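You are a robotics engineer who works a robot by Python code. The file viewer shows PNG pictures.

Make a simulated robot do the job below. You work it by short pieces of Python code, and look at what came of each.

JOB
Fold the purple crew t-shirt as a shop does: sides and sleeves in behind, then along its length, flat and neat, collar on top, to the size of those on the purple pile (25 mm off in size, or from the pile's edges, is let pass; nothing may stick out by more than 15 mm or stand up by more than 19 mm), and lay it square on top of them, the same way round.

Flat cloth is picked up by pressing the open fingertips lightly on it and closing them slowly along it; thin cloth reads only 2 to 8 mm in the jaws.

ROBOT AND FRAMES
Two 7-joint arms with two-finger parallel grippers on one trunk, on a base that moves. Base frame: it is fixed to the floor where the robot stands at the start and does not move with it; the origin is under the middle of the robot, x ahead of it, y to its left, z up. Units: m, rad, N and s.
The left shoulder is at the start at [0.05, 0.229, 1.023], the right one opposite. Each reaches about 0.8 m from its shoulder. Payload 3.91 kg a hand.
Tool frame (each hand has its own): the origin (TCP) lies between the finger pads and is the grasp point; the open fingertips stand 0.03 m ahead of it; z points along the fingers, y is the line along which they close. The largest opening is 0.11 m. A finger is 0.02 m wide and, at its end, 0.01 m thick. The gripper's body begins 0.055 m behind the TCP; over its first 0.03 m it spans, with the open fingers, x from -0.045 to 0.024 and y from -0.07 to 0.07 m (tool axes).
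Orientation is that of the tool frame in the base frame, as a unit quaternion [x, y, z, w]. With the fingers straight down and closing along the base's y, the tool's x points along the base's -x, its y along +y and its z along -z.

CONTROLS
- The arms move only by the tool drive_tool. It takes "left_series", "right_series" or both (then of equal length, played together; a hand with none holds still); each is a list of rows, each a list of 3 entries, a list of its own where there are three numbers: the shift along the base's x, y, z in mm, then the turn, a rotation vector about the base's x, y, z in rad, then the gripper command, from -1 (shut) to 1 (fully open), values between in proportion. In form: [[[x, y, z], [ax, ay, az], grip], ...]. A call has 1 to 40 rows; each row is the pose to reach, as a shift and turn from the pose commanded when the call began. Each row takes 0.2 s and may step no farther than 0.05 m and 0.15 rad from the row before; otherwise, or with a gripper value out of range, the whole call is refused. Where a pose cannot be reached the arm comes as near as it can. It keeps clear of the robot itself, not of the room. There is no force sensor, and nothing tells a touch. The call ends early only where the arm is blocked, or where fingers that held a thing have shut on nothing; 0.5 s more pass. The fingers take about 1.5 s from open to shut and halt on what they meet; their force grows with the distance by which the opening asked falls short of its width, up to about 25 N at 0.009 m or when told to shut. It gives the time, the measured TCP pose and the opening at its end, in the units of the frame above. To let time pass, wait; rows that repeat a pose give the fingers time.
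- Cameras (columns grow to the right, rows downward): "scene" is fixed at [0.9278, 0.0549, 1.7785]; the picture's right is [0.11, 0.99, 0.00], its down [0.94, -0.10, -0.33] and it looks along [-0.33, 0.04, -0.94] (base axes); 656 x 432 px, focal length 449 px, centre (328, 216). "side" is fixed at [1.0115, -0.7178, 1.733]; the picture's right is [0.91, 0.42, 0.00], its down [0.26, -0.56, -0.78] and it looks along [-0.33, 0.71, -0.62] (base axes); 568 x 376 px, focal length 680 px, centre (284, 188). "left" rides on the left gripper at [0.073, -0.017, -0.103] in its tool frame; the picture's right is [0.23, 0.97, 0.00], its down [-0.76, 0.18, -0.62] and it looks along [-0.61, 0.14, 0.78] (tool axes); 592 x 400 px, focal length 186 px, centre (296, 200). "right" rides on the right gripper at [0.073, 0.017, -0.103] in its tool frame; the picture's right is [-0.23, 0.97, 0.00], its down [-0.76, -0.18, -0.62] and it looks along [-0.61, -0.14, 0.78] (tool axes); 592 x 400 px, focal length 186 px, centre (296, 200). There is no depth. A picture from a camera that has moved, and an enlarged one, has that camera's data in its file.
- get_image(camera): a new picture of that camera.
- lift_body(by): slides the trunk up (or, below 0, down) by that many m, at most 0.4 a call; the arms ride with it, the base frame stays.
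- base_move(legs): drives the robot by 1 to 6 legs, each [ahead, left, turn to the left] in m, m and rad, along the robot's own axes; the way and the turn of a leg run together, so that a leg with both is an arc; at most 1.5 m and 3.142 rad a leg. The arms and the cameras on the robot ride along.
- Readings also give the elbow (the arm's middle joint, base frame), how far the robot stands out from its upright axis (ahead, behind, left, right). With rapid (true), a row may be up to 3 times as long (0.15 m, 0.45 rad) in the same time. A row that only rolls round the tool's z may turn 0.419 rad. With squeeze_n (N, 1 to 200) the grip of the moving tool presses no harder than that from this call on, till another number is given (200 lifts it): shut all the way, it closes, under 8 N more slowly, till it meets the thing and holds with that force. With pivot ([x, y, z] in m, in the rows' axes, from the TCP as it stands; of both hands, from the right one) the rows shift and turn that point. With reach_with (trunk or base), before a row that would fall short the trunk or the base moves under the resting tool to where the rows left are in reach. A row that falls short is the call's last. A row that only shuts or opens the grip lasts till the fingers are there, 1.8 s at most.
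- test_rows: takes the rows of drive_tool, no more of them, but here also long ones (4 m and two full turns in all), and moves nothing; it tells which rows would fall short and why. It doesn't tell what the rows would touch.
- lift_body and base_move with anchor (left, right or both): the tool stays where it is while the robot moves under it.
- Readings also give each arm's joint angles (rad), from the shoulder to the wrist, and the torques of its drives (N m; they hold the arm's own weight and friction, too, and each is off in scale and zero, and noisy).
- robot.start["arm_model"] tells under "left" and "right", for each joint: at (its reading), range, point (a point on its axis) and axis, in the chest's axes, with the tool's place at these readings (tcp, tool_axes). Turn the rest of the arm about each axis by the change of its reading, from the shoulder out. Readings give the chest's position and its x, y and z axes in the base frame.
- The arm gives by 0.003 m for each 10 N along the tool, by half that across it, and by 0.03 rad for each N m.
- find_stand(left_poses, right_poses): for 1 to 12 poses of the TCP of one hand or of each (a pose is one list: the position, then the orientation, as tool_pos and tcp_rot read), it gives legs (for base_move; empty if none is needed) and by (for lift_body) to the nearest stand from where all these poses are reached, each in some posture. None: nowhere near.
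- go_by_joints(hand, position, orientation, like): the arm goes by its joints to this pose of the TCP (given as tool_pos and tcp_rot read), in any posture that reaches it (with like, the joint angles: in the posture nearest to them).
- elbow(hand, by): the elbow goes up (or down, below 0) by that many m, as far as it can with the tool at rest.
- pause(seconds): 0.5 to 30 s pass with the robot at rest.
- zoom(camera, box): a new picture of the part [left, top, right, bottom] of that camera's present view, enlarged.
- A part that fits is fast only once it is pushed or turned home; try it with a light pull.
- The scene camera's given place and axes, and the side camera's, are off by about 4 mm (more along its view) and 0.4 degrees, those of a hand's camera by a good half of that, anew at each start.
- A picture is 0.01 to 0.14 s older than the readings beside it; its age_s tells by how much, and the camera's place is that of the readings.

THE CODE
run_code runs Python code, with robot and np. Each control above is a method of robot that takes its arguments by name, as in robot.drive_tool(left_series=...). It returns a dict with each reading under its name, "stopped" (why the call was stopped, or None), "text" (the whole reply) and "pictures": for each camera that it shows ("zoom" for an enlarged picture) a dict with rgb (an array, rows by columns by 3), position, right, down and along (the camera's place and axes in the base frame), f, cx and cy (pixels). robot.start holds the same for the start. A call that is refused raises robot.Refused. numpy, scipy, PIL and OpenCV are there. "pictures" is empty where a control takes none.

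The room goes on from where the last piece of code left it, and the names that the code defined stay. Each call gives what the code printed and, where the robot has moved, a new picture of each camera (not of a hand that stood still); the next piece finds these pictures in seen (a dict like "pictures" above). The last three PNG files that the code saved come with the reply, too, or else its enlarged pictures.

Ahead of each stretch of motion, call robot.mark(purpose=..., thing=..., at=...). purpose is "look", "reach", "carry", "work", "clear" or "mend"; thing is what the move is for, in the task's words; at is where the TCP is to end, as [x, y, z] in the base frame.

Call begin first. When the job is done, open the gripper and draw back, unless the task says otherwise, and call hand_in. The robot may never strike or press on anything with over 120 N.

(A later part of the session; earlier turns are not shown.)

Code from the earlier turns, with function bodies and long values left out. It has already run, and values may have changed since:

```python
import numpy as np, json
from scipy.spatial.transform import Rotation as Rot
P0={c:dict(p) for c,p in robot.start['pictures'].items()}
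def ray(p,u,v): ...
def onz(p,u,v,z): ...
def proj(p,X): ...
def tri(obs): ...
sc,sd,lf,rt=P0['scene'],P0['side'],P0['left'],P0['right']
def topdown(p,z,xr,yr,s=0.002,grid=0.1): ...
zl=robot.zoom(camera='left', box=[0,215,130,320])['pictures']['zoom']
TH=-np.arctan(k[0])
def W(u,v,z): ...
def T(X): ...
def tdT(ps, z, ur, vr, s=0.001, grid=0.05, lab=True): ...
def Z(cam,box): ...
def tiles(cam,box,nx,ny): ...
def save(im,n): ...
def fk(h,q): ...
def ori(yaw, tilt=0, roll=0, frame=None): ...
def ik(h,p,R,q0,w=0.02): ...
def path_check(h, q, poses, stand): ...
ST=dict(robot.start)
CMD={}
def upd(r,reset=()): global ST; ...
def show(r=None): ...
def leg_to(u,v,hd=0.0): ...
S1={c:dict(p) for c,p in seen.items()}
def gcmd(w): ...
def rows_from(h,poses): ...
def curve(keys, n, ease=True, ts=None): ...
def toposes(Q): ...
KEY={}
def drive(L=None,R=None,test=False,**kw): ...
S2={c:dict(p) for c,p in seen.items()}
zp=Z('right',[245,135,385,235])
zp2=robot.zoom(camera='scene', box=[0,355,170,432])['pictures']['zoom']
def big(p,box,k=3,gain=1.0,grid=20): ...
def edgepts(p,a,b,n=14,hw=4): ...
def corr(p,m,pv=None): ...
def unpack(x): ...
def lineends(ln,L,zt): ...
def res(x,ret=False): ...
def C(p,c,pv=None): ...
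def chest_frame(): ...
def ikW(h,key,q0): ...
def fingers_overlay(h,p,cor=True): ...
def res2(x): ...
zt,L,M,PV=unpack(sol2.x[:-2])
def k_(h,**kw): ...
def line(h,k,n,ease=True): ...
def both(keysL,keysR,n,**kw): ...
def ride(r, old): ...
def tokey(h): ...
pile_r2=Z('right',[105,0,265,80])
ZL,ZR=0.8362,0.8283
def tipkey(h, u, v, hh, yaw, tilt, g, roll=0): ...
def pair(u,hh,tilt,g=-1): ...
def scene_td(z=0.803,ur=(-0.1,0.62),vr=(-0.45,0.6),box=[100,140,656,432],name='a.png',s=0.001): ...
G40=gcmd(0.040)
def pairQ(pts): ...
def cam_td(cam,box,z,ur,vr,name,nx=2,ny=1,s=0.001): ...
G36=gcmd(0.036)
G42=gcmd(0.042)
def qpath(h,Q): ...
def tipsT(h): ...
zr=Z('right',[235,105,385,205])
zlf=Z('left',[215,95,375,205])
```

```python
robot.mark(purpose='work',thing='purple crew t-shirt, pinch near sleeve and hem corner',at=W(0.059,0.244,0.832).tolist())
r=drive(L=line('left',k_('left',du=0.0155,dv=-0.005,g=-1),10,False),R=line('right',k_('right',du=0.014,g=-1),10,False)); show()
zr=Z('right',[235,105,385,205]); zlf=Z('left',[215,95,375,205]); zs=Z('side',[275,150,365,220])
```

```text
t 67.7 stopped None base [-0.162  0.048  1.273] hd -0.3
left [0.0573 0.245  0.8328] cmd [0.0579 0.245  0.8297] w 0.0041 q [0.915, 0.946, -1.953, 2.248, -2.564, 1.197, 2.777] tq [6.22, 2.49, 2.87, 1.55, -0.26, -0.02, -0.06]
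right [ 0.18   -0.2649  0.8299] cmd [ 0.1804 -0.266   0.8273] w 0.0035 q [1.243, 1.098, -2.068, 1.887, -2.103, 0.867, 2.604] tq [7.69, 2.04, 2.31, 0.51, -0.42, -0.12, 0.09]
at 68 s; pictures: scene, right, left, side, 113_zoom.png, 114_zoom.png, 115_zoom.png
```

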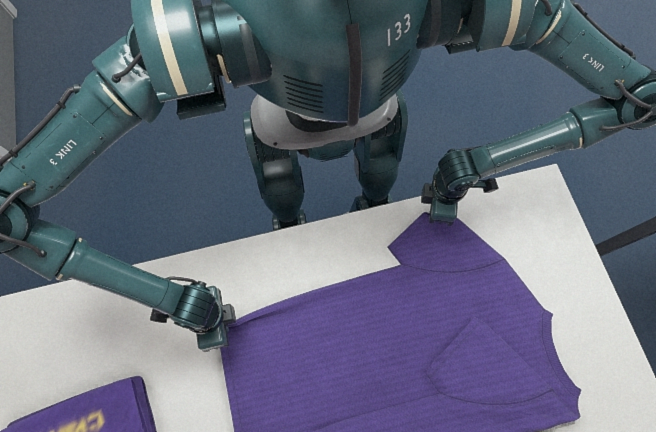

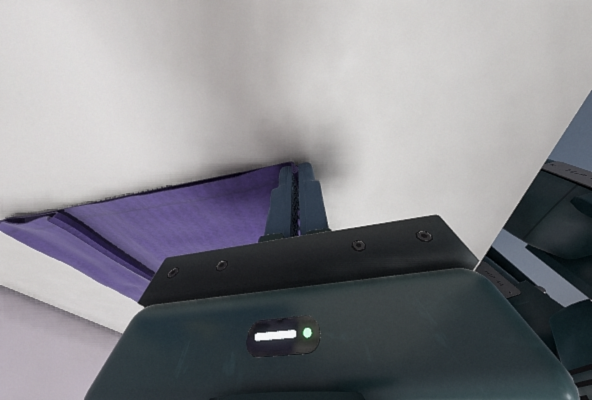

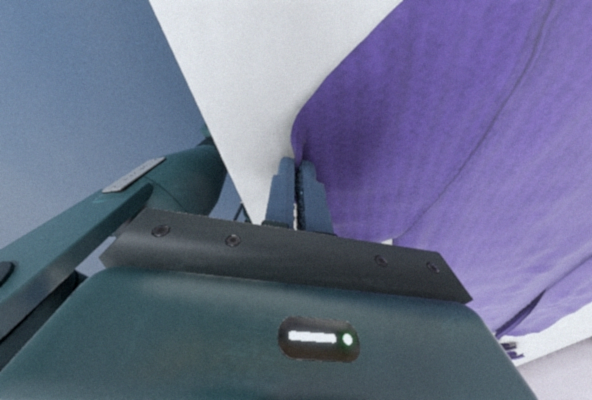

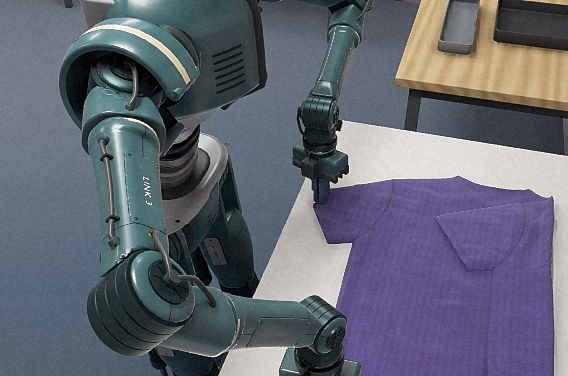

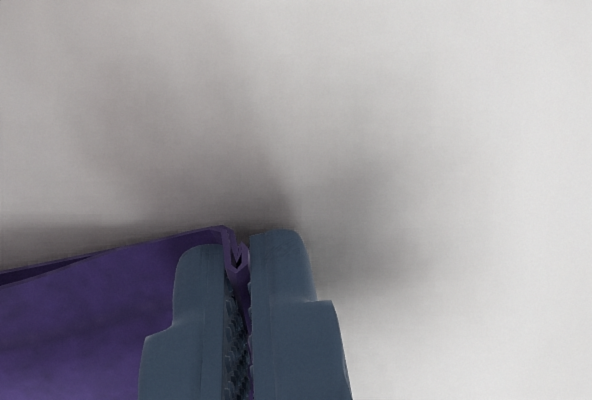

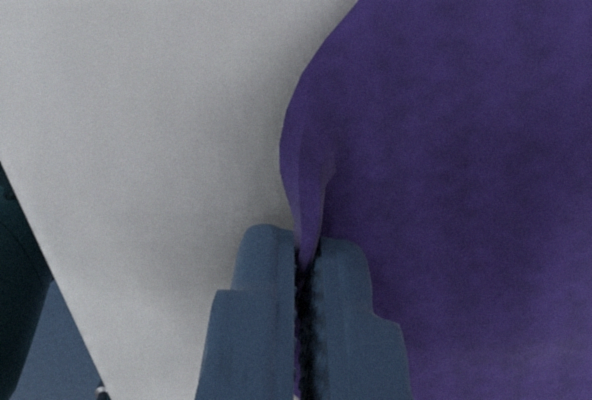

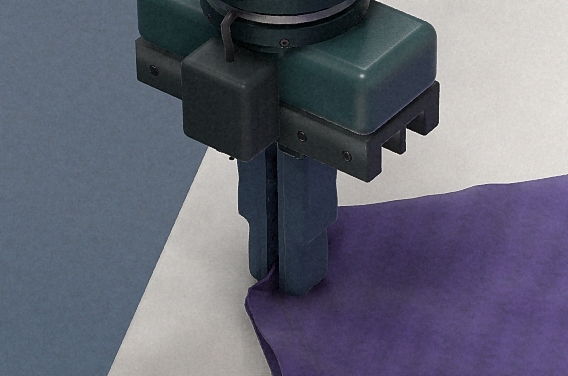

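```python
plan=[ # p, hL, uR, hR, yawL, tiltL
(0.068,0.012,0.182,0.003,-111,3),(0.12,0.062,0.183,0.006,-105,4),(0.18,0.120,0.192,0.016,-98,5),(0.225,0.162,0.225,0.045,-93,6),(0.26,0.183,0.258,0.061,-90,7),
(0.295,0.172,0.288,0.053,-86,9),(0.345,0.135,0.312,0.030,-81,11),(0.40,0.080,0.321,0.017,-75,13),(0.44,0.036,0.324,0.013,-70,15),(0.457,0.018,0.325,0.011,-68,16)]
kl=[tipkey('left',p,0.245,hl,yl,tl,-1) for p,hl,ur,hr,yl,tl in plan]
kr=[tipkey('right',ur,-0.266,hr,-270,3,-1) for p,hl,ur,hr,yl,tl in plan]
KL=np.array([KEY['left']]+kl); ts=np.r_[0,np.cumsum(np.linalg.norm(np.diff(KL[:,:3],axis=0),axis=1)+0.01)]
QL,QR=both(kl,kr,26,ts=ts)
drive(L=QL,R=QR,test=True)
robot.mark(purpose='work',thing='purple crew t-shirt, fold the second side and sleeve',at=W(0.449,0.245,0.853).tolist())
r=drive(L=QL,R=QR); show()
scene_td(z=0.808,ur=(0.1,0.62),vr=(-0.4,0.55))
cam_td('side',[330,150,568,376],0.808,(0.1,0.62),(-0.4,0.55),'b.png',1,1)
```

```text
every row is in reach
t 73.3 stopped None base [-0.162  0.048  1.273] hd -0.3
left [0.4489 0.2446 0.8531] cmd [0.4487 0.245  0.853 ] w 0.0038 q [1.138, 0.396, -1.573, 0.923, -1.981, 0.974, 2.611] tq [15.09, 1.12, 4.66, 0.62, -0.22, -0.36, -0.04]
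right [ 0.3237 -0.2654  0.8389] cmd [ 0.3234 -0.266   0.8393] w 0.0035 q [1.278, 0.808, -1.937, 1.358, -1.709, 0.922, 2.211] tq [14.12, 2.37, 3.86, 0.6, -0.04, -0.05, 0.11]
at 74 s; pictures: scene, right, left, side, a.png, b.png
```

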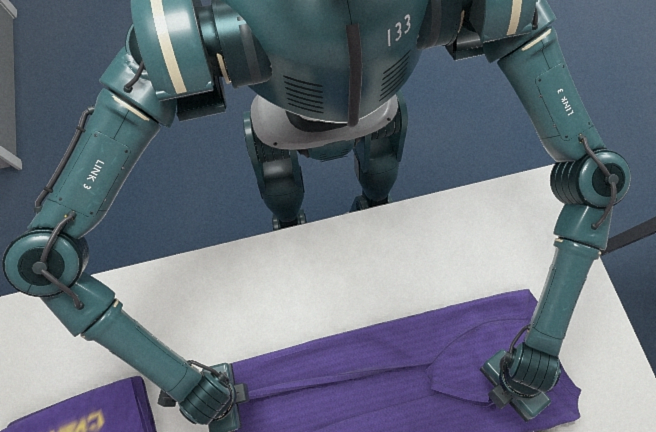

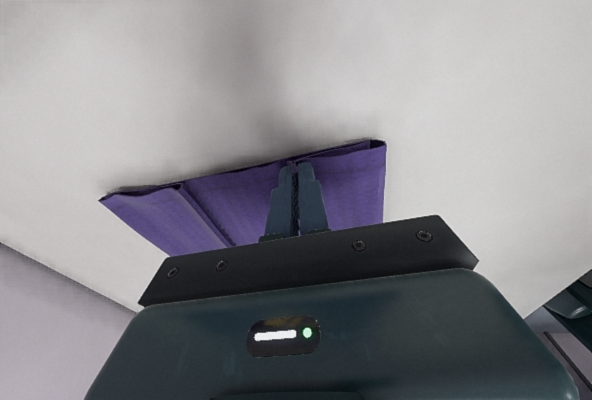

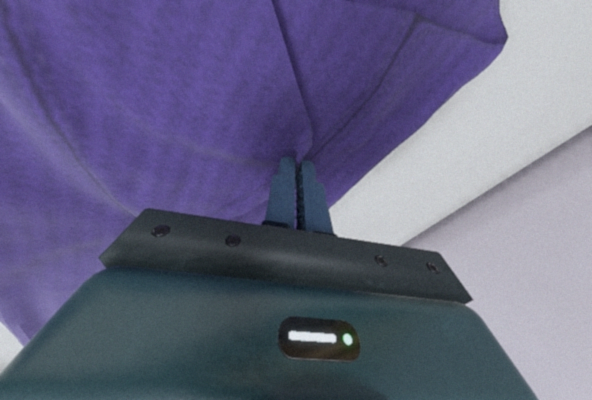

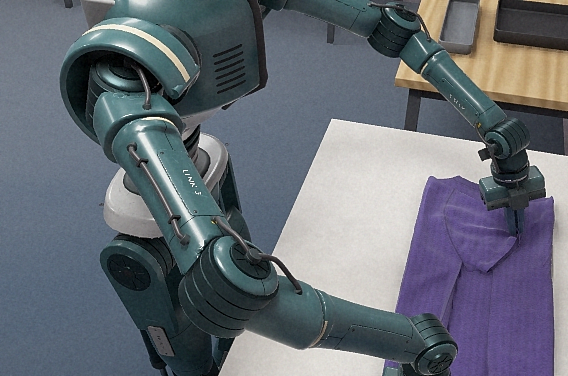

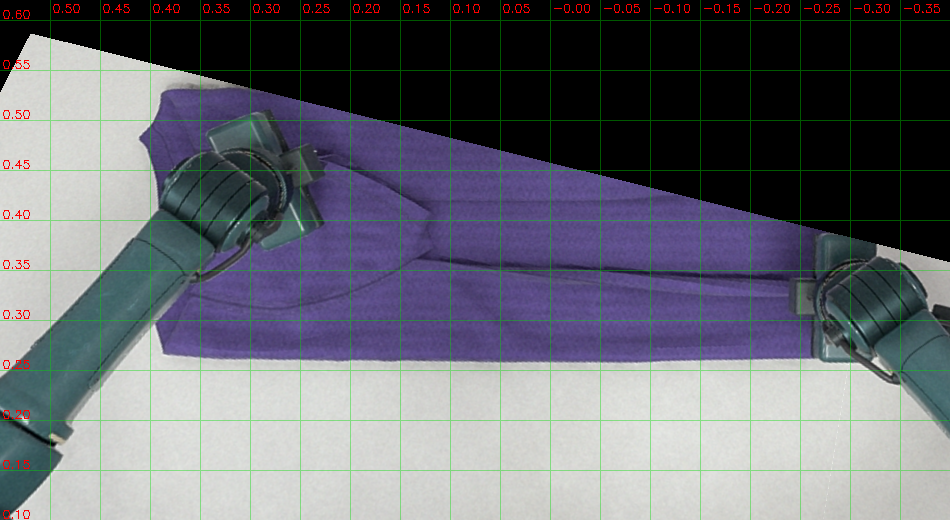

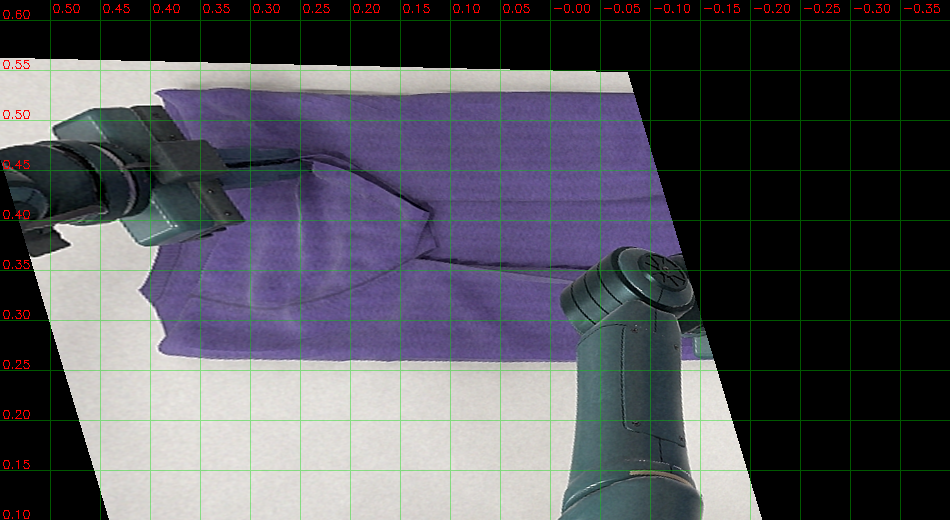

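```python
G30=gcmd(0.03)
rel=[(0.004,0.001,gcmd(0.014)),(0.009,0.002,gcmd(0.024)),(0.014,0.003,G30),(0.024,0.004,G30),(0.036,0.008,G30),(0.044,0.02,G30),(0.046,0.045,G30),(0.04,0.08,G36),(0.025,0.11,G40),(0.005,0.13,G40)]
QL=np.array([tipkey('left',0.457+d*0.95,0.245+d*0.25,0.018+hh,-68,16+min(d,0.04)*130,g) for d,hh,g in rel])
QR=np.array([tipkey('right',0.325+d,-0.266,0.011+hh,-270,3,g) for d,hh,g in rel])
drive(L=QL,R=QR,test=True)
robot.mark(purpose='clear',thing='purple crew t-shirt, second fold',at=W(0.33,-0.266,0.97).tolist())
r=drive(L=QL,R=QR); show()
zr=Z('right',[180,70,400,220]); zlf=Z('left',[150,30,450,230]); zs=Z('side',[380,160,568,376])
```

```text
every row is in reach
t 76.2 stopped None base [-0.162  0.048  1.272] hd -0.3
left [0.4545 0.2461 0.9835] cmd [0.4532 0.2462 0.9829] w 0.0403 q [1.332, 0.531, -1.51, 1.204, -1.936, 1.22, 2.679] tq [15.24, 0.14, 5.93, 0.58, -0.08, -0.25, -0.11]
right [ 0.3293 -0.2653  0.9692] cmd [ 0.3284 -0.266   0.9693] w 0.0403 q [1.545, 0.948, -1.894, 1.593, -1.63, 1.18, 2.236] tq [13.59, 0.19, 4.53, -0.26, 0.09, 0.06, 0.04]
at 76 s; pictures: scene, right, left, side, 125_zoom.png, 126_zoom.png, 127_zoom.png
```

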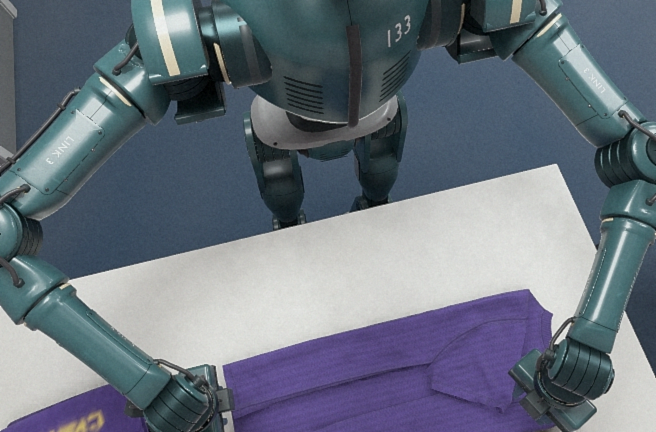

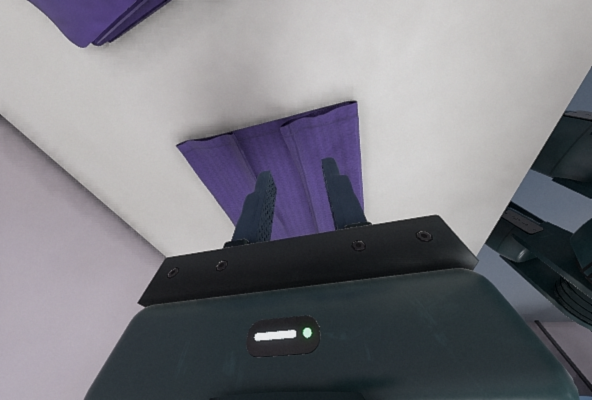

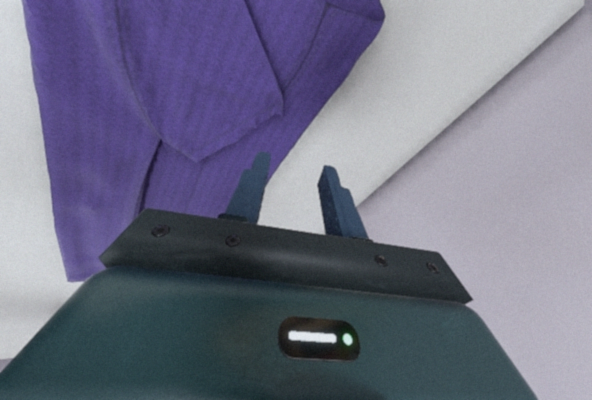

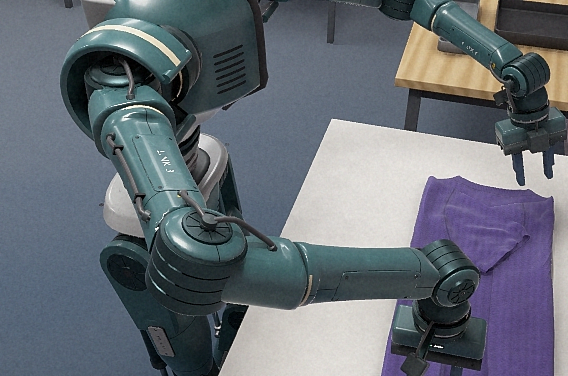

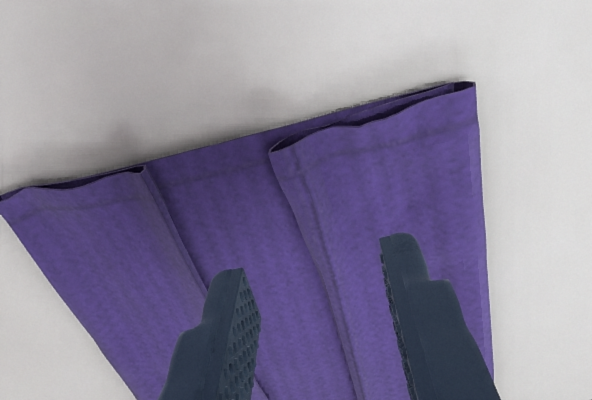

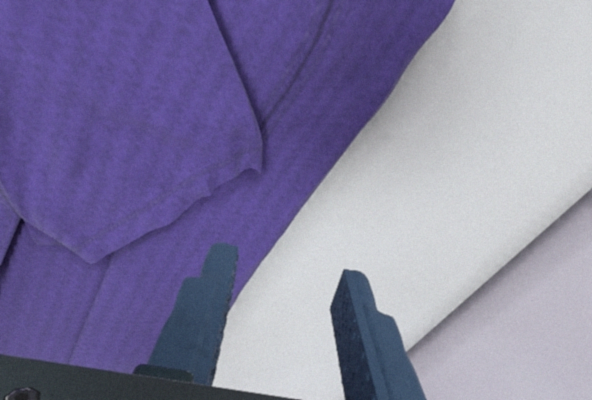

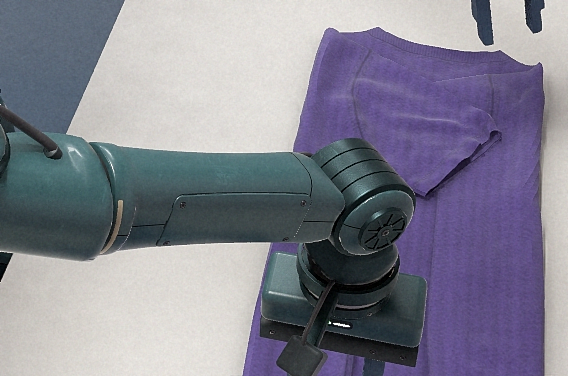

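```python
S7={c:dict(p) for c,p in seen.items()}
pile_r3=Z('right',[20,0,180,70])
a=tdT(C(pile_r2,'right'),0.825,(0.2,0.68),(-0.75,-0.33),s=0.001)
b=tdT(C(pile_r3,'right'),0.825,(0.2,0.68),(-0.75,-0.33),s=0.001)
c=tdT(C(zp,'right',PV[4]),0.825,(0.2,0.68),(-0.75,-0.33),s=0.001)
d=tdT(C(S1['right'],'right',PV[3]),0.825,(0.2,0.68),(-0.75,-0.33),s=0.001)
e=tdT(C(zl,'left',PV[0]),0.825,(0.2,0.68),(-0.75,-0.33),s=0.001)
f=tdT(C(zp2,'scene'),0.825,(0.2,0.68),(-0.75,-0.33),s=0.001)
save(np.vstack([np.hstack([a,b,c]),np.hstack([d,e,f])]),'a.png')
save(pile_r3['rgb'],'b.png')
```

```text
at 76 s; pictures: a.png, b.png
```

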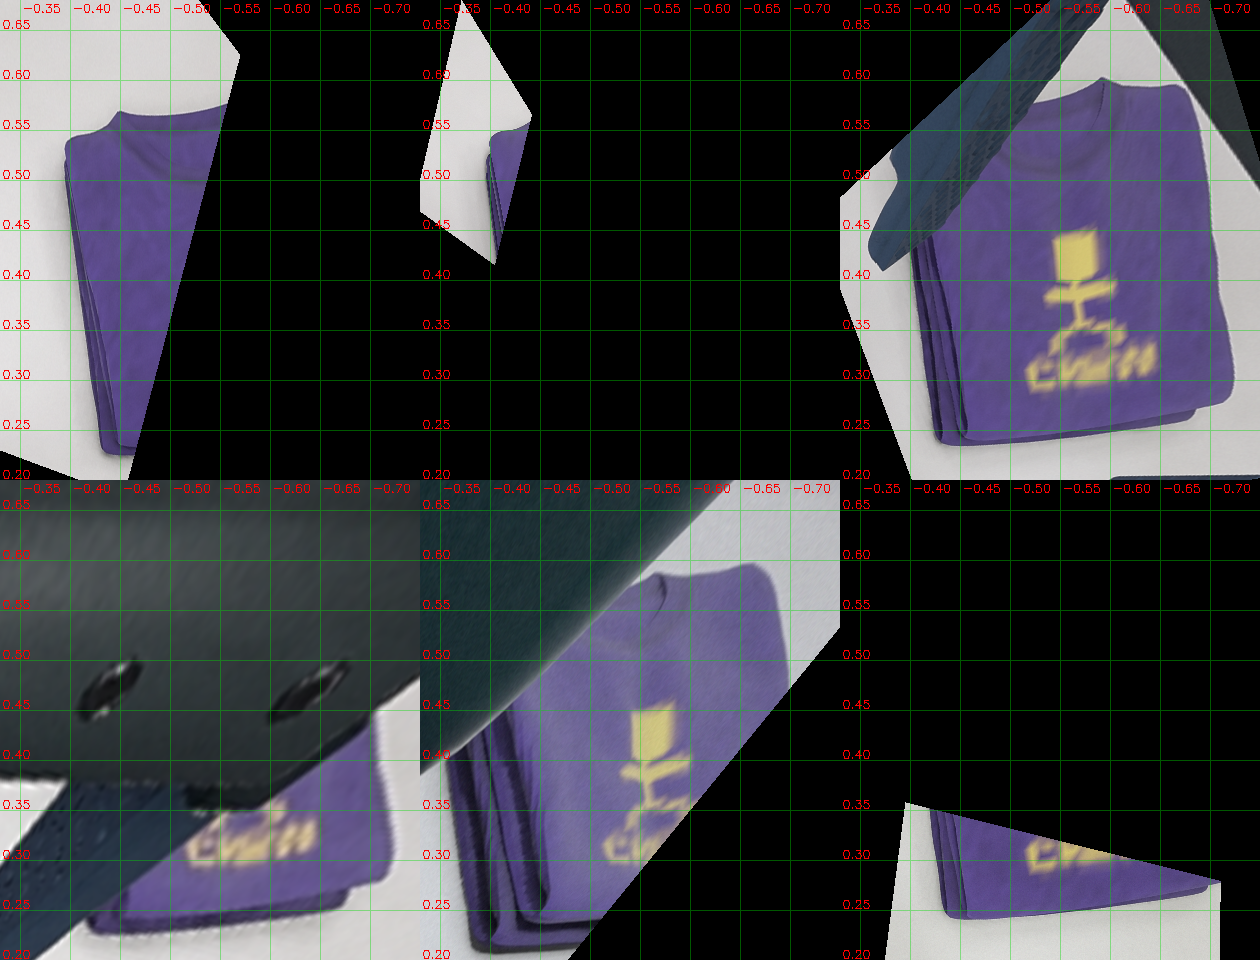

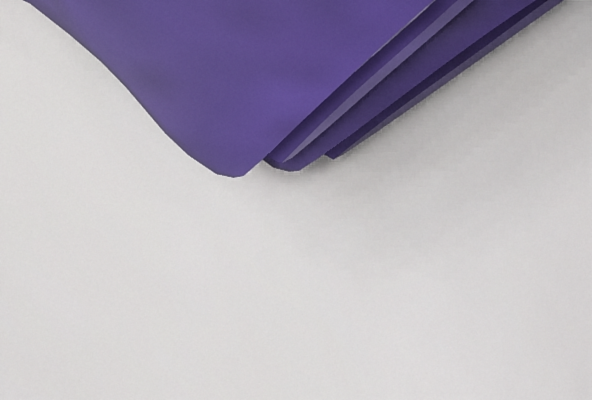

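```python
def ikS(h,key,q0,st):
    u,v,hd,zc=st; c=W(u,v,zc); A=Rot.from_euler('z',TH+np.radians(hd)).as_matrix()
    p=A.T@(W(*key[:3])-c); R=A.T@ori(*key[3:6]); q=np.array(q0,float)
    for _ in range(3): q,e,er,el=ik(h,p,R,q)
    P,Rr,pts=fk(h,q); return q,e,np.array([T(A@x+c) for x in pts])
def segd(a,b,c,d):
    s=np.linspace(0,1,25)[:,None]; return np.min(np.linalg.norm((a+(b-a)*s)[:,None]-(c+(d-c)*s)[None],axis=2))
def chk(name,kl,kr,st,qs):
    ql,el,pl=ikS('left',kl,qs[0],st); qr,er,pr=ikS('right',kr,qs[1],st); qs[0],qs[1]=ql,qr
    A=[pl[1],pl[3],pl[5],kl[:3]]; B=[pr[1],pr[3],pr[5],kr[:3]]
    d=min(segd(A[i],A[i+1],B[j],B[j+1]) for i in range(3) for j in range(3))
    print('%-10s L %.3f %s  R %.3f %s  arms %.3f elbz %.2f %.2f'%(name,el,ql.round(2),er,qr.round(2),d,pl[3][2],pr[3][2]))
qs=[np.array([1.6,0.5,-2.1,0.9,-1.3,0.9,0.4]),np.array([1.6,0.9,-2.1,1.5,-1.5,1.0,0.6])]
sA=(-0.18,-0.146,-15,1.12); sB=(-0.18,0.224,-15,1.12)
UL,UR=0.506,0.284
chk('pick',tipkey('left',UL,-0.262,0,-180,22,0,5),tipkey('right',UR,-0.262,0,-180,10,0,5),sA,qs)
chk('up',tipkey('left',UL,-0.131,0.2,-180,22,0,0),tipkey('right',UR,-0.131,0.2,-180,10,0,0),sA,qs)
chk('up2',tipkey('left',UL,0.239,0.2,-180,22,0,0),tipkey('right',UR,0.239,0.2,-180,10,0,0),sB,qs)
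chk('place',tipkey('left',UL,0.353,0.02,-180,22,0,0),tipkey('right',UR,0.353,0.02,-180,10,0,0),sB,qs)
chk('stroke',tipkey('left',UL,0.395,0.03,-180,18,0,0),tipkey('right',UR,0.395,0.03,-180,14,0,0),sB,qs)
chk('repinch',tipkey('left',UL,0.365,0.0,-180,10,0,-8),tipkey('right',UR,0.365,0.0,-180,14,0,-8),sB,qs)
chk('lift',tipkey('left',UL-0.03,0.15,0.38,-180,14,0,0),tipkey('right',UR-0.03,0.15,0.38,-180,14,0,0),sB,qs)
sC=(-0.18,-0.654,9,1.12)
def PL(a,b): c,s=np.cos(np.radians(9)),np.sin(np.radians(9)); return a*c-b*s,a*s+b*c
chk('over',tipkey('left',*PL(0.15,-0.507),0.36,-81,14,0,0),tipkey('right',*PL(0.15,-0.729),0.36,-81,14,0,0),sC,qs)
chk('laid',tipkey('left',*PL(0.44,-0.507),0.04,-81,24,0,4),tipkey('right',*PL(0.44,-0.729),0.04,-81,24,0,4),sC,qs)
chk('stroke',tipkey('left',*PL(0.49,-0.507),0.05,-81,38,0,6),tipkey('right',*PL(0.49,-0.729),0.05,-81,38,0,6),sC,qs)
```

```text
pick       L 0.001 [ 1.42 -0.28 -2.17  0.13 -1.37  1.11  0.76]  R 0.000 [ 1.62  0.24 -1.97  1.57 -1.65  1.02  1.12]  arms 0.104 elbz 1.06 1.13
up         L 0.038 [ 1.76 -0.08 -2.05  0.06 -1.21  1.55  0.4 ]  R 0.000 [ 1.93 -0.14 -1.69  1.29 -1.34  1.44  1.15]  arms 0.055 elbz 1.17 1.22
up2        L 0.038 [ 1.76 -0.08 -2.08  0.06 -1.18  1.55  0.4 ]  R 0.000 [ 1.93 -0.14 -1.69  1.29 -1.34  1.44  1.15]  arms 0.055 elbz 1.17 1.22
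place      L 0.056 [ 1.45  0.13 -2.08  0.06 -1.12  1.29  0.21]  R 0.020 [ 1.31 -0.37 -1.57  1.09 -2.    1.39  1.22]  arms 0.066 elbz 1.07 1.05
stroke     L 0.051 [ 1.47  0.21 -2.09  0.06 -1.06  1.36  0.11]  R 0.038 [ 1.3  -0.37 -1.57  1.17 -2.09  1.32  1.3 ]  arms 0.086 elbz 1.08 1.04
repinch    L 0.033 [ 1.41  0.22 -2.03  0.06 -0.95  1.35  0.07]  R 0.037 [ 1.21 -0.37 -1.57  1.15 -2.21  1.44  1.24]  arms 0.095 elbz 1.06 1.02
lift       L 0.013 [ 2.08 -0.17 -2.08  0.13 -1.05  1.72  0.53]  R 0.000 [ 1.94  0.05 -1.13  1.34 -1.52  1.98  1.08]  arms 0.100 elbz 1.26 1.24
over       L 0.000 [ 2.92  0.23 -2.54  1.7  -0.44  1.18  2.23]  R 0.000 [ 1.98  0.5  -1.25  1.7  -1.37  1.98 -0.32]  arms 0.222 elbz 1.41 1.24
laid       L 0.000 [ 1.68 -0.04 -2.53  0.58 -0.86  0.82  2.05]  R 0.000 [ 1.44  0.08 -1.62  0.57 -1.82  1.07 -0.99]  arms 0.222 elbz 1.14 1.08
stroke     L 0.000 [ 1.62 -0.06 -2.54  0.49 -1.    0.6   2.11]  R 0.000 [ 1.42  0.01 -1.67  0.44 -1.93  0.82 -0.92]  arms 0.222 elbz 1.12 1.07
at 76 s; pictures: none, as the robot has not moved
```

```python
def ikE(h,key,st,q0):
    # elbow kept outward, level with the shoulder-wrist line
    u,v,hd,zc=st; c=W(u,v,zc); A=Rot.from_euler('z',TH+np.radians(hd)).as_matrix()
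    p=A.T@(W(*key[:3])-c); R=A.T@ori(*key[3:6]); q=np.array(q0,float)
    for _ in range(2): q,e,er,el=ik(h,p,R,q)
    P,Rr,pts=fk(h,q); return q,e,np.array([T(A@x+c) for x in pts])
for hd in (0,-12):
  for tl,tr in ((22,8),):
    for rel in (-0.12,-0.08,-0.04,0.0,0.04,0.08,0.12,0.16):
        st=(-0.17,0,hd,1.10); kl=tipkey('left',UL,rel,0,-180,tl,0); kr=tipkey('right',UR,rel,0,-180,tr,0)
        ql,el,pl=ikE('left',kl,st,[1.5,0.4,-1.7,1.0,-1.5,1.1,0.5]); qr,er,pr=ikE('right',kr,st,[1.5,0.3,-1.7,1.4,-1.6,1.1,1.0])
        A=[pl[1],pl[3],pl[5],kl[:3]]; B=[pr[1],pr[3],pr[5],kr[:3]]
        d=min(segd(A[i],A[i+1],B[j],B[j+1]) for i in range(3) for j in range(3))
        print(hd,rel,'L %.3f %s R %.3f %s d %.3f'%(el,ql.round(2),er,qr.round(2),d))
```

```text
0 -0.12 L 0.027 [ 1.39 -0.37 -1.57  0.36 -1.98  1.05  0.82] R 0.000 [ 1.58  0.6  -1.85  1.86 -1.78  1.27  1.3 ] d 0.109
0 -0.08 L 0.013 [ 1.4  -0.37 -1.57  0.27 -1.93  1.08  0.73] R 0.000 [ 1.57  0.48 -1.84  1.8  -1.77  1.27  1.36] d 0.096
0 -0.04 L 0.001 [ 1.43 -0.37 -1.77  0.17 -1.67  1.09  0.62] R 0.000 [ 1.57  0.36 -1.84  1.73 -1.76  1.28  1.41] d 0.080
0 0.0 L 0.000 [ 1.48 -0.12 -1.83  0.57 -1.68  1.08  0.78] R 0.000 [ 1.57  0.24 -1.83  1.64 -1.74  1.29  1.44] d 0.101
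0 0.04 L 0.000 [ 1.5   0.03 -1.83  0.75 -1.71  1.07  0.82] R 0.000 [ 1.56  0.11 -1.82  1.53 -1.72  1.3   1.46] d 0.106
0 0.08 L 0.000 [ 1.51  0.15 -1.82  0.86 -1.73  1.06  0.81] R 0.000 [ 1.55 -0.02 -1.82  1.4  -1.69  1.31  1.45] d 0.105
0 0.12 L 0.000 [ 1.52  0.25 -1.82  0.94 -1.73  1.04  0.79] R 0.000 [ 1.53 -0.15 -1.81  1.25 -1.67  1.32  1.43] d 0.101
0 0.16 L 0.000 [ 1.52  0.35 -1.81  0.99 -1.73  1.03  0.74] R 0.000 [ 1.51 -0.29 -1.8   1.07 -1.66  1.33  1.39] d 0.096
-12 -0.12 L 0.000 [ 1.47 -0.18 -1.85  0.41 -1.68  1.12  0.9 ] R 0.000 [ 1.57  0.31 -1.83  1.64 -1.72  1.25  1.16] d 0.115
-12 -0.08 L 0.000 [ 1.51  0.02 -1.85  0.73 -1.73  1.12  1.02] R 0.000 [ 1.56  0.2  -1.83  1.58 -1.72  1.26  1.21] d 0.128
-12 -0.04 L 0.000 [ 1.53  0.17 -1.85  0.91 -1.77  1.11  1.06] R 0.000 [ 1.56  0.08 -1.82  1.51 -1.71  1.27  1.25] d 0.132
-12 0.0 L 0.000 [ 1.54  0.3  -1.84  1.05 -1.8   1.11  1.07] R 0.000 [ 1.55 -0.04 -1.81  1.41 -1.69  1.29  1.28] d 0.132
-12 0.04 L 0.000 [ 1.54  0.42 -1.83  1.15 -1.83  1.1   1.05] R 0.000 [ 1.54 -0.16 -1.81  1.3  -1.68  1.3   1.28] d 0.131
-12 0.08 L 0.000 [ 1.54  0.53 -1.82  1.22 -1.84  1.09  1.02] R 0.000 [ 1.52 -0.29 -1.8   1.16 -1.66  1.31  1.27] d 0.127
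-12 0.12 L 0.000 [ 1.54  0.64 -1.82  1.28 -1.84  1.07  0.97] R 0.005 [ 1.33 -0.37 -1.57  1.05 -1.94  1.46  1.22] d 0.131
-12 0.16 L 0.000 [ 1.54  0.73 -1.81  1.31 -1.84  1.05  0.91] R 0.025 [ 1.31 -0.37 -1.57  1.09 -1.97  1.38  1.26] d 0.156
at 76 s; pictures: none, as the robot has not moved
```

```python
print('left leg foot',T(onz(C(P0['left'],'left'),338,117,0)).round(3),T(onz(C(P0['right'],'right'),427,87,0)).round(3),T(onz(C(S1['right'],'right'),406,48,0)).round(3))
print('right leg foot',T(onz(C(P0['right'],'right'),218,169,0)).round(3),T(onz(C(S1['right'],'right'),165,120,0)).round(3),T(onz(C(P0['left'],'left'),86,97,0)).round(3))
print('wood leg',T(onz(C(P0['left'],'left'),385,141,0)).round(3),'wood corner',T(tri([(C(sd,'side'),395,80),(C(S1['left'],'left'),494,163)])[0]).round(3))
print('cabinet',T(onz(C(S2['right'],'right'),85,135,0)).round(3),T(tri([(C(sc,'scene'),21,163),(C(S2['right'],'right'),83,119)])[0]).round(3))
a=tdT([C(p,'right') for p in tiles('right',[160,80,400,230],1,1)],0.803,(0.22,0.58),(-0.34,-0.15),s=0.0006,grid=0.02)
save(a,'a.png')
```

```text
left leg foot [0.055 0.522 0.   ] [0.053 0.521 0.   ] [0.052 0.517 0.   ]
right leg foot [ 0.055 -0.88   0.   ] [ 0.066 -0.884  0.   ] [ 0.07  -0.889  0.   ]
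wood leg [0.171 0.853 0.   ] wood corner [0.119 0.817 0.792]
cabinet [-0.846 -1.302  0.   ] [-0.817 -1.163  0.009]
at 76 s; pictures: a.png
```

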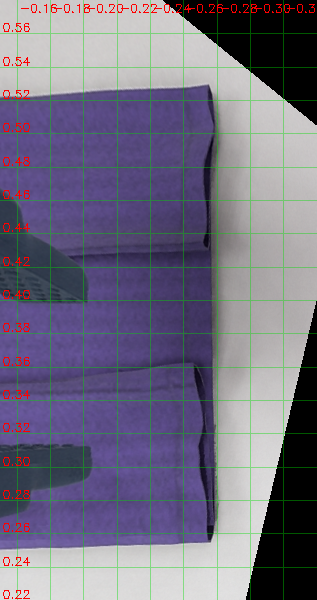

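```python
robot.mark(purpose='reach',thing='purple crew t-shirt, hem corners',at=W(0.286,-0.26,0.835).tolist())
old=ST; r=robot.base_move(legs=[leg_to(-0.18,-0.156,-13)]); ride(r,old); show(); print(KEY)
```

```text
t 79.1 stopped stopped in leg 1: the robot was blocked (the scanner: something stands in the base's way); the commanded pose is now the measured one base [-0.163  0.026  1.273] hd -1.7
left [0.4592 0.2069 0.9834] cmd [0.4592 0.2069 0.9834] w 0.0403 q [1.332, 0.534, -1.511, 1.208, -1.936, 1.22, 2.679] tq [15.64, 0.29, 6.03, 0.63, -0.15, -0.22, -0.02]
right [ 0.3219 -0.3015  0.9691] cmd [ 0.3219 -0.3015  0.9691] w 0.0403 q [1.543, 0.946, -1.894, 1.592, -1.628, 1.18, 2.234] tq [13.71, 0.7, 4.63, -0.02, -0.01, 0.02, 0.12]
{'right': array([ 3.21936275e-01, -3.01532013e-01,  9.69100000e-01, -2.71364283e+02,
        3.09642001e+00,  7.34329566e-02, -2.72727273e-01]), 'left': array([  0.45915863,   0.20688983,   0.9834    , -69.61397   ,
        16.55488755,  -0.32301546,  -0.27272727])}
at 79 s; pictures: scene, right, left, side
```

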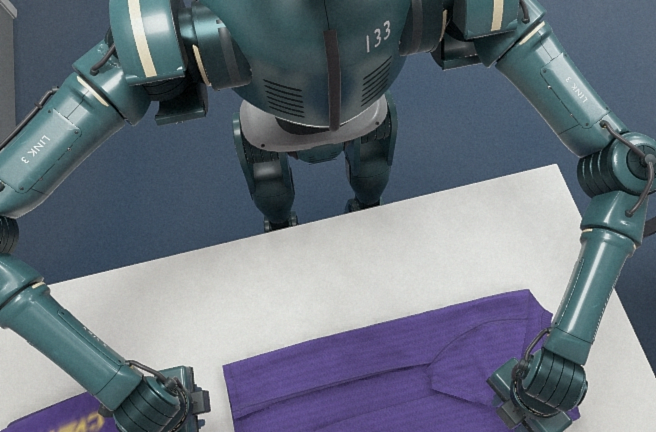

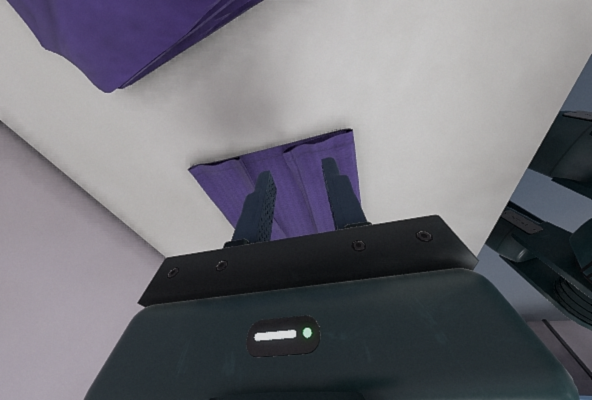

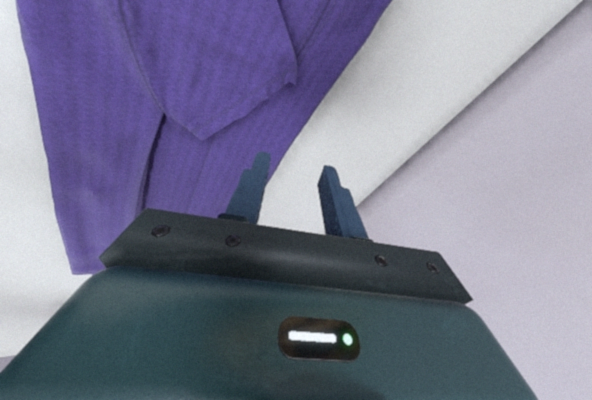

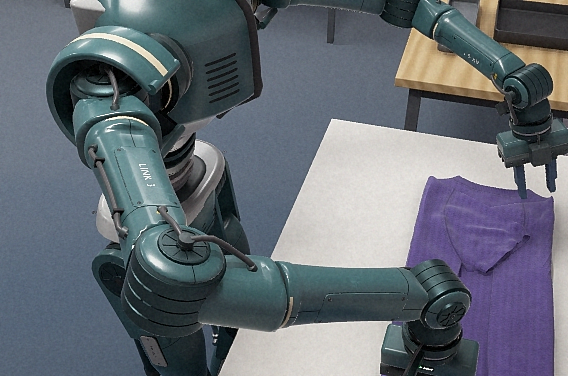

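```python
for tl,tr in ((22,18),):
    for rel in (0.0,0.03,0.08,0.13,0.17,0.2):
        st=(-0.172,0,0,1.11); kl=tipkey('left',UL,rel,0,-180,tl,0); kr=tipkey('right',UR,rel,0,-180,tr,0)
        ql,el,pl=ikE('left',kl,st,[1.5,0.4,-1.7,1.0,-1.5,1.1,0.5]); qr,er,pr=ikE('right',kr,st,[1.5,0.3,-1.7,1.4,-1.6,1.1,1.0])
        A=[pl[1],pl[3],pl[5],kl[:3]]; B=[pr[1],pr[3],pr[5],kr[:3]]
        print(rel,'L %.3f %s R %.3f %s d %.3f'%(el,ql.round(2),er,qr.round(2),min(segd(A[i],A[i+1],B[j],B[j+1]) for i in range(3) for j in range(3))))
robot.mark(purpose='reach',thing='purple crew t-shirt, hem corners',at=W(0.286,-0.26,0.835).tolist())
old=ST; r=robot.lift_body(by=-0.16,anchor='both'); ride(r,old); show()
old=ST; r=robot.base_move(legs=[leg_to(-0.174,-0.295,0)],anchor='right'); ride(r,old); show()
```

```text
0.0 L 0.000 [ 1.46 -0.15 -1.83  0.52 -1.68  1.06  0.76] R 0.000 [ 1.52  0.25 -1.84  1.75 -2.    1.3   1.61] d 0.122
0.03 L 0.000 [ 1.48 -0.03 -1.83  0.67 -1.7   1.05  0.8 ] R 0.000 [ 1.52  0.15 -1.84  1.68 -1.97  1.3   1.63] d 0.128
0.08 L 0.000 [ 1.5   0.13 -1.83  0.83 -1.73  1.04  0.8 ] R 0.000 [ 1.53 -0.01 -1.85  1.52 -1.93  1.3   1.63] d 0.129
0.13 L 0.000 [ 1.5   0.27 -1.82  0.93 -1.73  1.02  0.76] R 0.000 [ 1.52 -0.17 -1.85  1.34 -1.88  1.29  1.6 ] d 0.124
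0.17 L 0.000 [ 1.5   0.36 -1.82  0.97 -1.73  1.01  0.71] R 0.000 [ 1.51 -0.31 -1.86  1.16 -1.84  1.28  1.56] d 0.117
0.2 L 0.000 [ 1.5   0.42 -1.81  0.99 -1.72  1.    0.66] R 0.003 [ 1.28 -0.37 -1.57  1.03 -2.17  1.46  1.43] d 0.115
t 82.1 stopped None base [-0.163  0.026  1.114] hd -1.7
left [0.4589 0.2075 0.9845] cmd [0.4589 0.2075 0.9845] w 0.0403 q [1.583, 0.555, -1.415, 1.262, -1.796, 1.506, 2.646] tq [15.03, -0.4, 5.97, 0.41, -0.29, -0.32, 0.01]
right [ 0.3226 -0.3014  0.9699] cmd [ 0.3226 -0.3014  0.9699] w 0.0403 q [1.824, 0.993, -1.772, 1.649, -1.464, 1.525, 2.213] tq [12.84, -1.49, 4.54, -0.75, -0.13, -0.02, 0.1]
t 89.1 stopped None base [-0.171 -0.3    1.113] hd -0.3
left [ 0.4447 -0.104   0.9834] cmd [ 0.4447 -0.104   0.9834] w 0.0403 q [1.581, 0.553, -1.415, 1.26, -1.798, 1.504, 2.648] tq [15.56, 0.22, 6.07, -0.01, -0.14, -0.21, -0.06]
right [ 0.3214 -0.3089  0.9691] cmd [ 0.3214 -0.3089  0.9691] w 0.0403 q [1.772, 0.218, -1.705, 1.419, -1.415, 1.487, 2.78] tq [15.77, 1.03, 4.63, -0.99, -0.12, 0.03, 0.07]
at 89 s; pictures: scene, right, left, side
```

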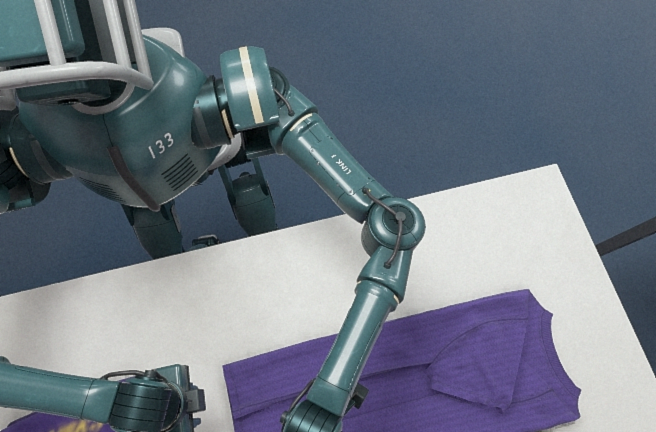

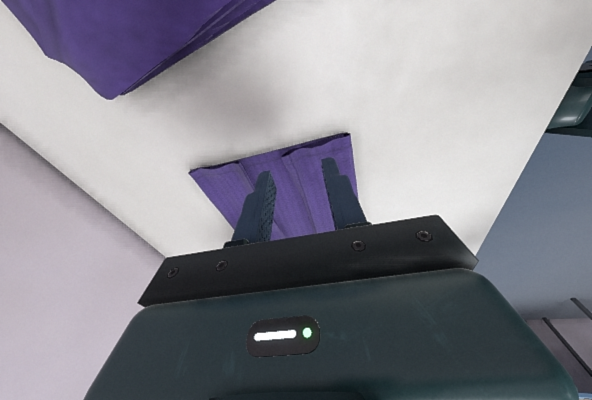

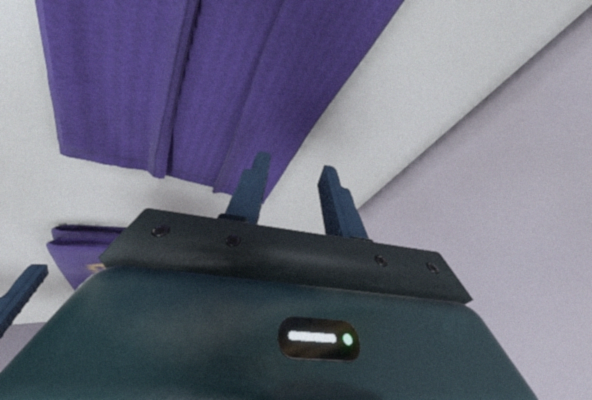

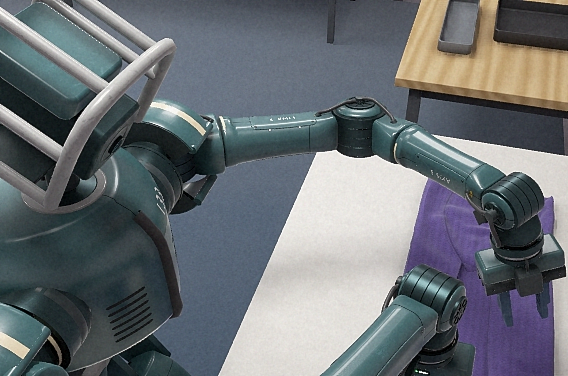

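```python
S8={c:dict(p) for c,p in seen.items()}
pile_r4=Z('right',[0,0,280,110])
sc_strip=scene_td(z=0.808,ur=(0.2,0.6),vr=(-0.35,0.5),box=[200,270,620,432])
G44=gcmd(0.044)
kl=[tipkey('left',0.50,-0.21,0.09,-150,21,G44,3),tipkey('left',0.506,-0.258,0.025,-180,22,G44,4)]
kr=[tipkey('right',0.29,-0.28,0.09,-205,13,G44,3),tipkey('right',0.283,-0.26,0.025,-180,17,G44,4)]
QL,QR=both(kl,kr,17,ts=[0,0.62,1])
drive(L=QL,R=QR,test=True)
r=drive(L=QL,R=QR); show()
zr=Z('right',[205,85,405,220]); zlf=Z('left',[195,85,395,220])
save(zr['rgb'],'b.png'); save(zlf['rgb'],'c.png')
```

```text
every row is in reach
Traceback (most recent call last):
  File "code56", line 10, in <module>
    r=drive(L=QL,R=QR); show()
  File "code13", line 29, in drive
    r=robot.drive_tool(**a,**kw); upd(r)
Refused: row 4 steps farther than a row can; nothing moved
at 89 s; pictures: scene, side, a.png
```

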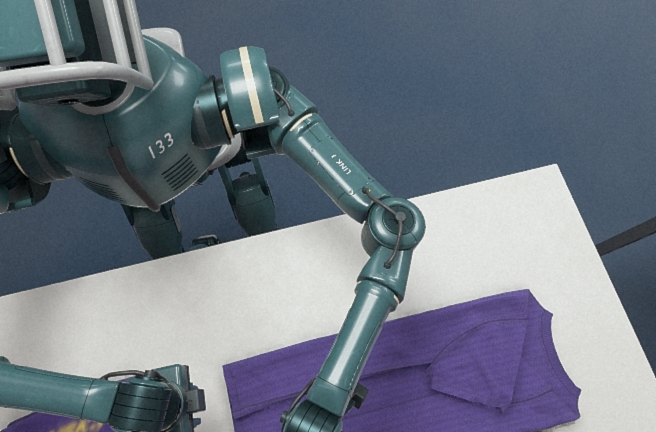

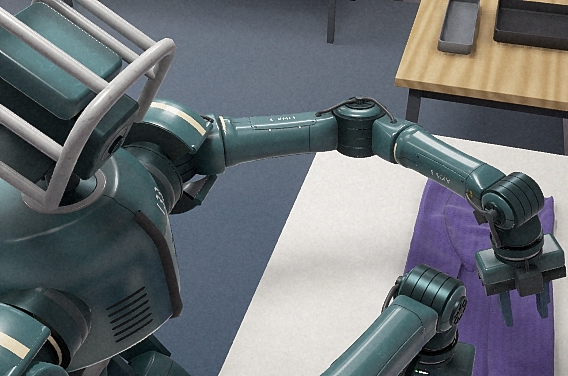

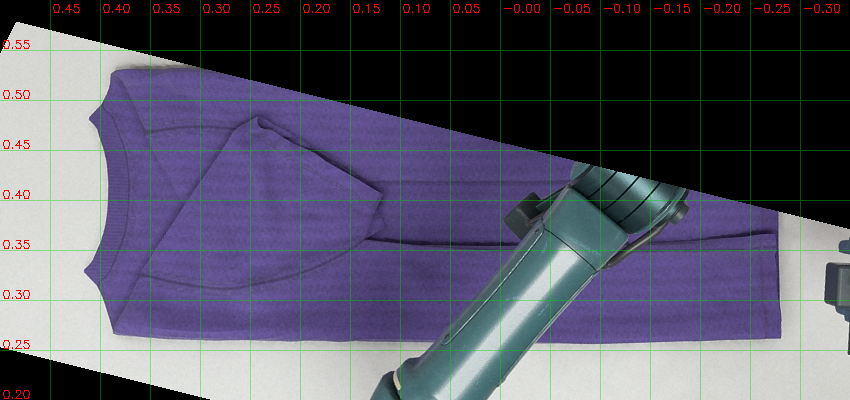

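```python
def steps(h,Q):
    ps=[CMD[h]]+toposes(Q)
    return max(np.linalg.norm(b[0]-a[0]) for a,b in zip(ps,ps[1:])),max(Rot.from_matrix(b[1]@a[1].T).magnitude() for a,b in zip(ps,ps[1:]))
QL,QR=both(kl,kr,20,ts=[0,0.66,1]); print(steps('left',QL),steps('right',QR))
r=drive(L=QL,R=QR); show()
zr=Z('right',[205,85,405,220]); zlf=Z('left',[195,85,395,220])
```

```text
(np.float64(0.012328883516286372), 0.12553978995028656) (np.float64(0.010489585099797385), 0.10147628231618543)
t 93.5 stopped None base [-0.171 -0.3    1.113] hd -0.3
left [ 0.4942 -0.26    0.8589] cmd [ 0.4948 -0.2599  0.8589] w 0.0435 q [1.457, 0.002, -1.655, 0.71, -1.906, 1.192, 0.791] tq [17.62, -0.04, 4.27, -0.09, -0.36, -0.32, -0.01]
right [ 0.2742 -0.2618  0.8518] cmd [ 0.2742 -0.262   0.8519] w 0.0432 q [1.625, 0.15, -1.885, 1.689, -1.869, 1.197, 1.639] tq [14.6, 0.46, 4.54, -0.44, -0.31, -0.08, 0.08]
at 93 s; pictures: scene, right, left, side, 143_zoom.png, 144_zoom.png
```

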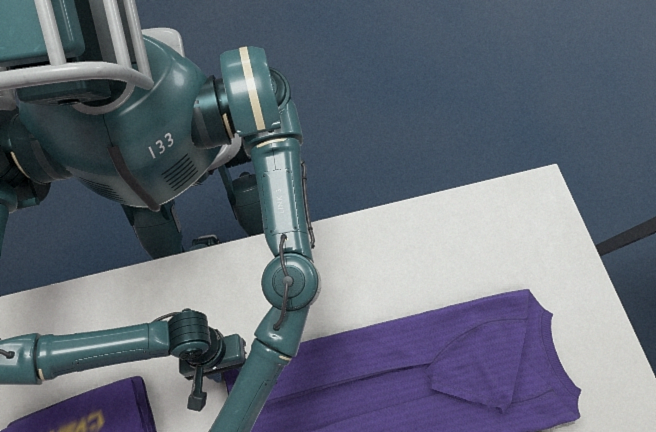

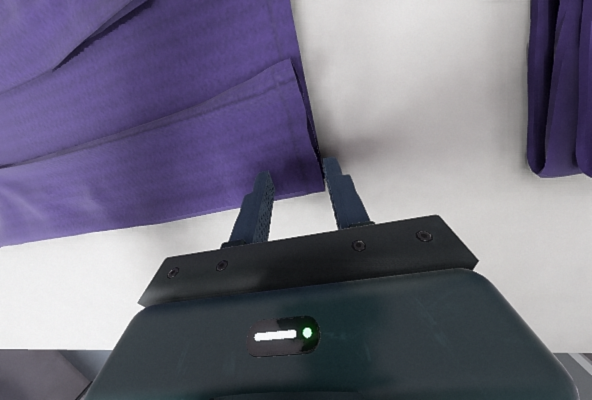

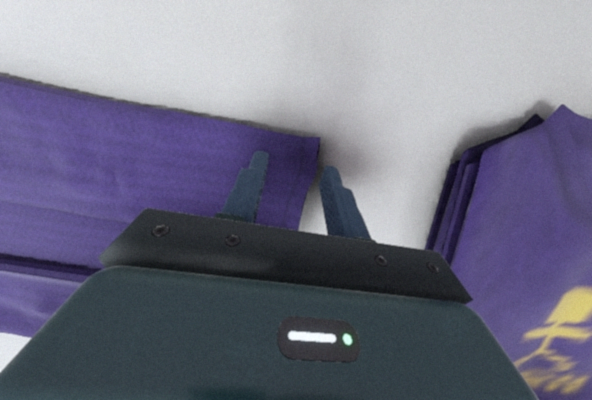

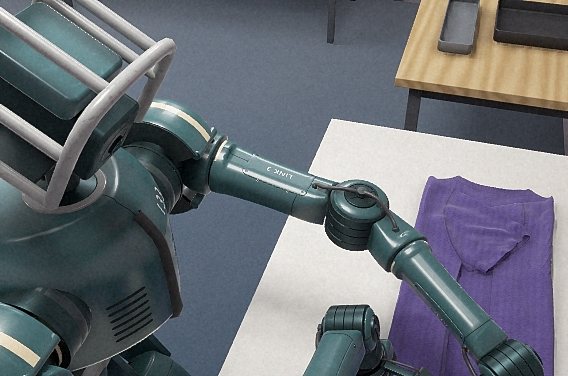

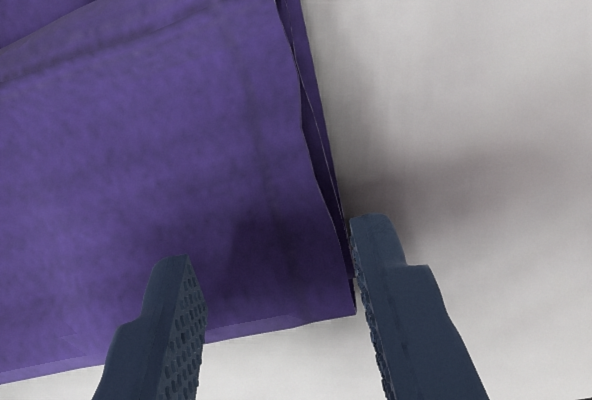

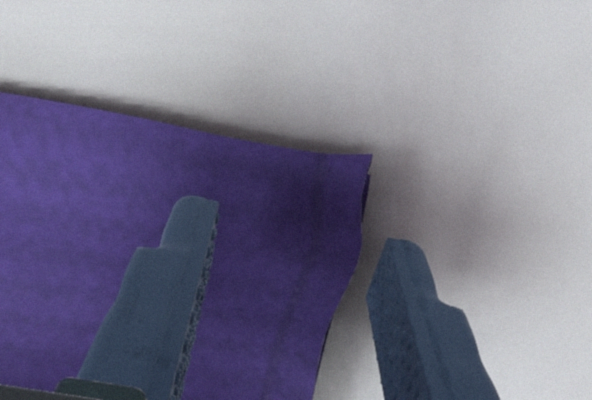

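```python
S9={c:dict(p) for c,p in seen.items()}
pile_l5=Z('left',[410,90,592,400]); pile_r5=Z('right',[500,0,592,190])
show(); print('left tips',tipsT('left'),'right tips',tipsT('right'))
cl,cr=C(zlf,'left'),C(zr,'right')
for uv in ((372,155),(361,255),(314,398),(200,131)): print('L',T(onz(cl,*uv,ZL-0.027)).round(4))
for uv in ((355,314),(340,205),(302,5),(100,366)): print('R',T(onz(cr,*uv,ZR-0.028)).round(4))
a=tdT(C(pile_l5,'left'),0.832,(0.2,0.68),(-0.75,-0.33),s=0.001)
b=tdT(C(pile_r5,'right'),0.825,(0.2,0.68),(-0.75,-0.33),s=0.001)
c=tdT(C(pile_r4,'right'),0.825,(0.2,0.68),(-0.75,-0.33),s=0.001)
save(np.hstack([a,b,c]),'a.png')
```

```text
t 93.5 stopped None base [-0.171 -0.3    1.113] hd -0.3
left [ 0.4942 -0.26    0.8589] cmd [ 0.4948 -0.2599  0.8589] w 0.0435 q [1.457, 0.002, -1.655, 0.71, -1.906, 1.192, 0.791] tq [17.62, -0.04, 4.27, -0.09, -0.36, -0.32, -0.01]
right [ 0.2742 -0.2618  0.8518] cmd [ 0.2742 -0.262   0.8519] w 0.0432 q [1.625, 0.15, -1.885, 1.689, -1.869, 1.197, 1.639] tq [14.6, 0.46, 4.54, -0.44, -0.31, -0.08, 0.08]
left tips [array([ 0.5055, -0.2364,  0.8327]), array([ 0.5056, -0.2798,  0.8297])] right tips [array([ 0.2829, -0.2383,  0.8246]), array([ 0.283 , -0.2814,  0.8217])]
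L [ 0.5373 -0.2732  0.8092]
L [ 0.5085 -0.2768  0.8092]
L [ 0.4602 -0.2725  0.8092]
L [ 0.5336 -0.2235  0.8092]
R [ 0.2561 -0.2768  0.8003]
R [ 0.2917 -0.2783  0.8003]
R [ 0.3461 -0.2778  0.8003]
R [ 0.2529 -0.1831  0.8003]
at 93 s; pictures: a.png
```

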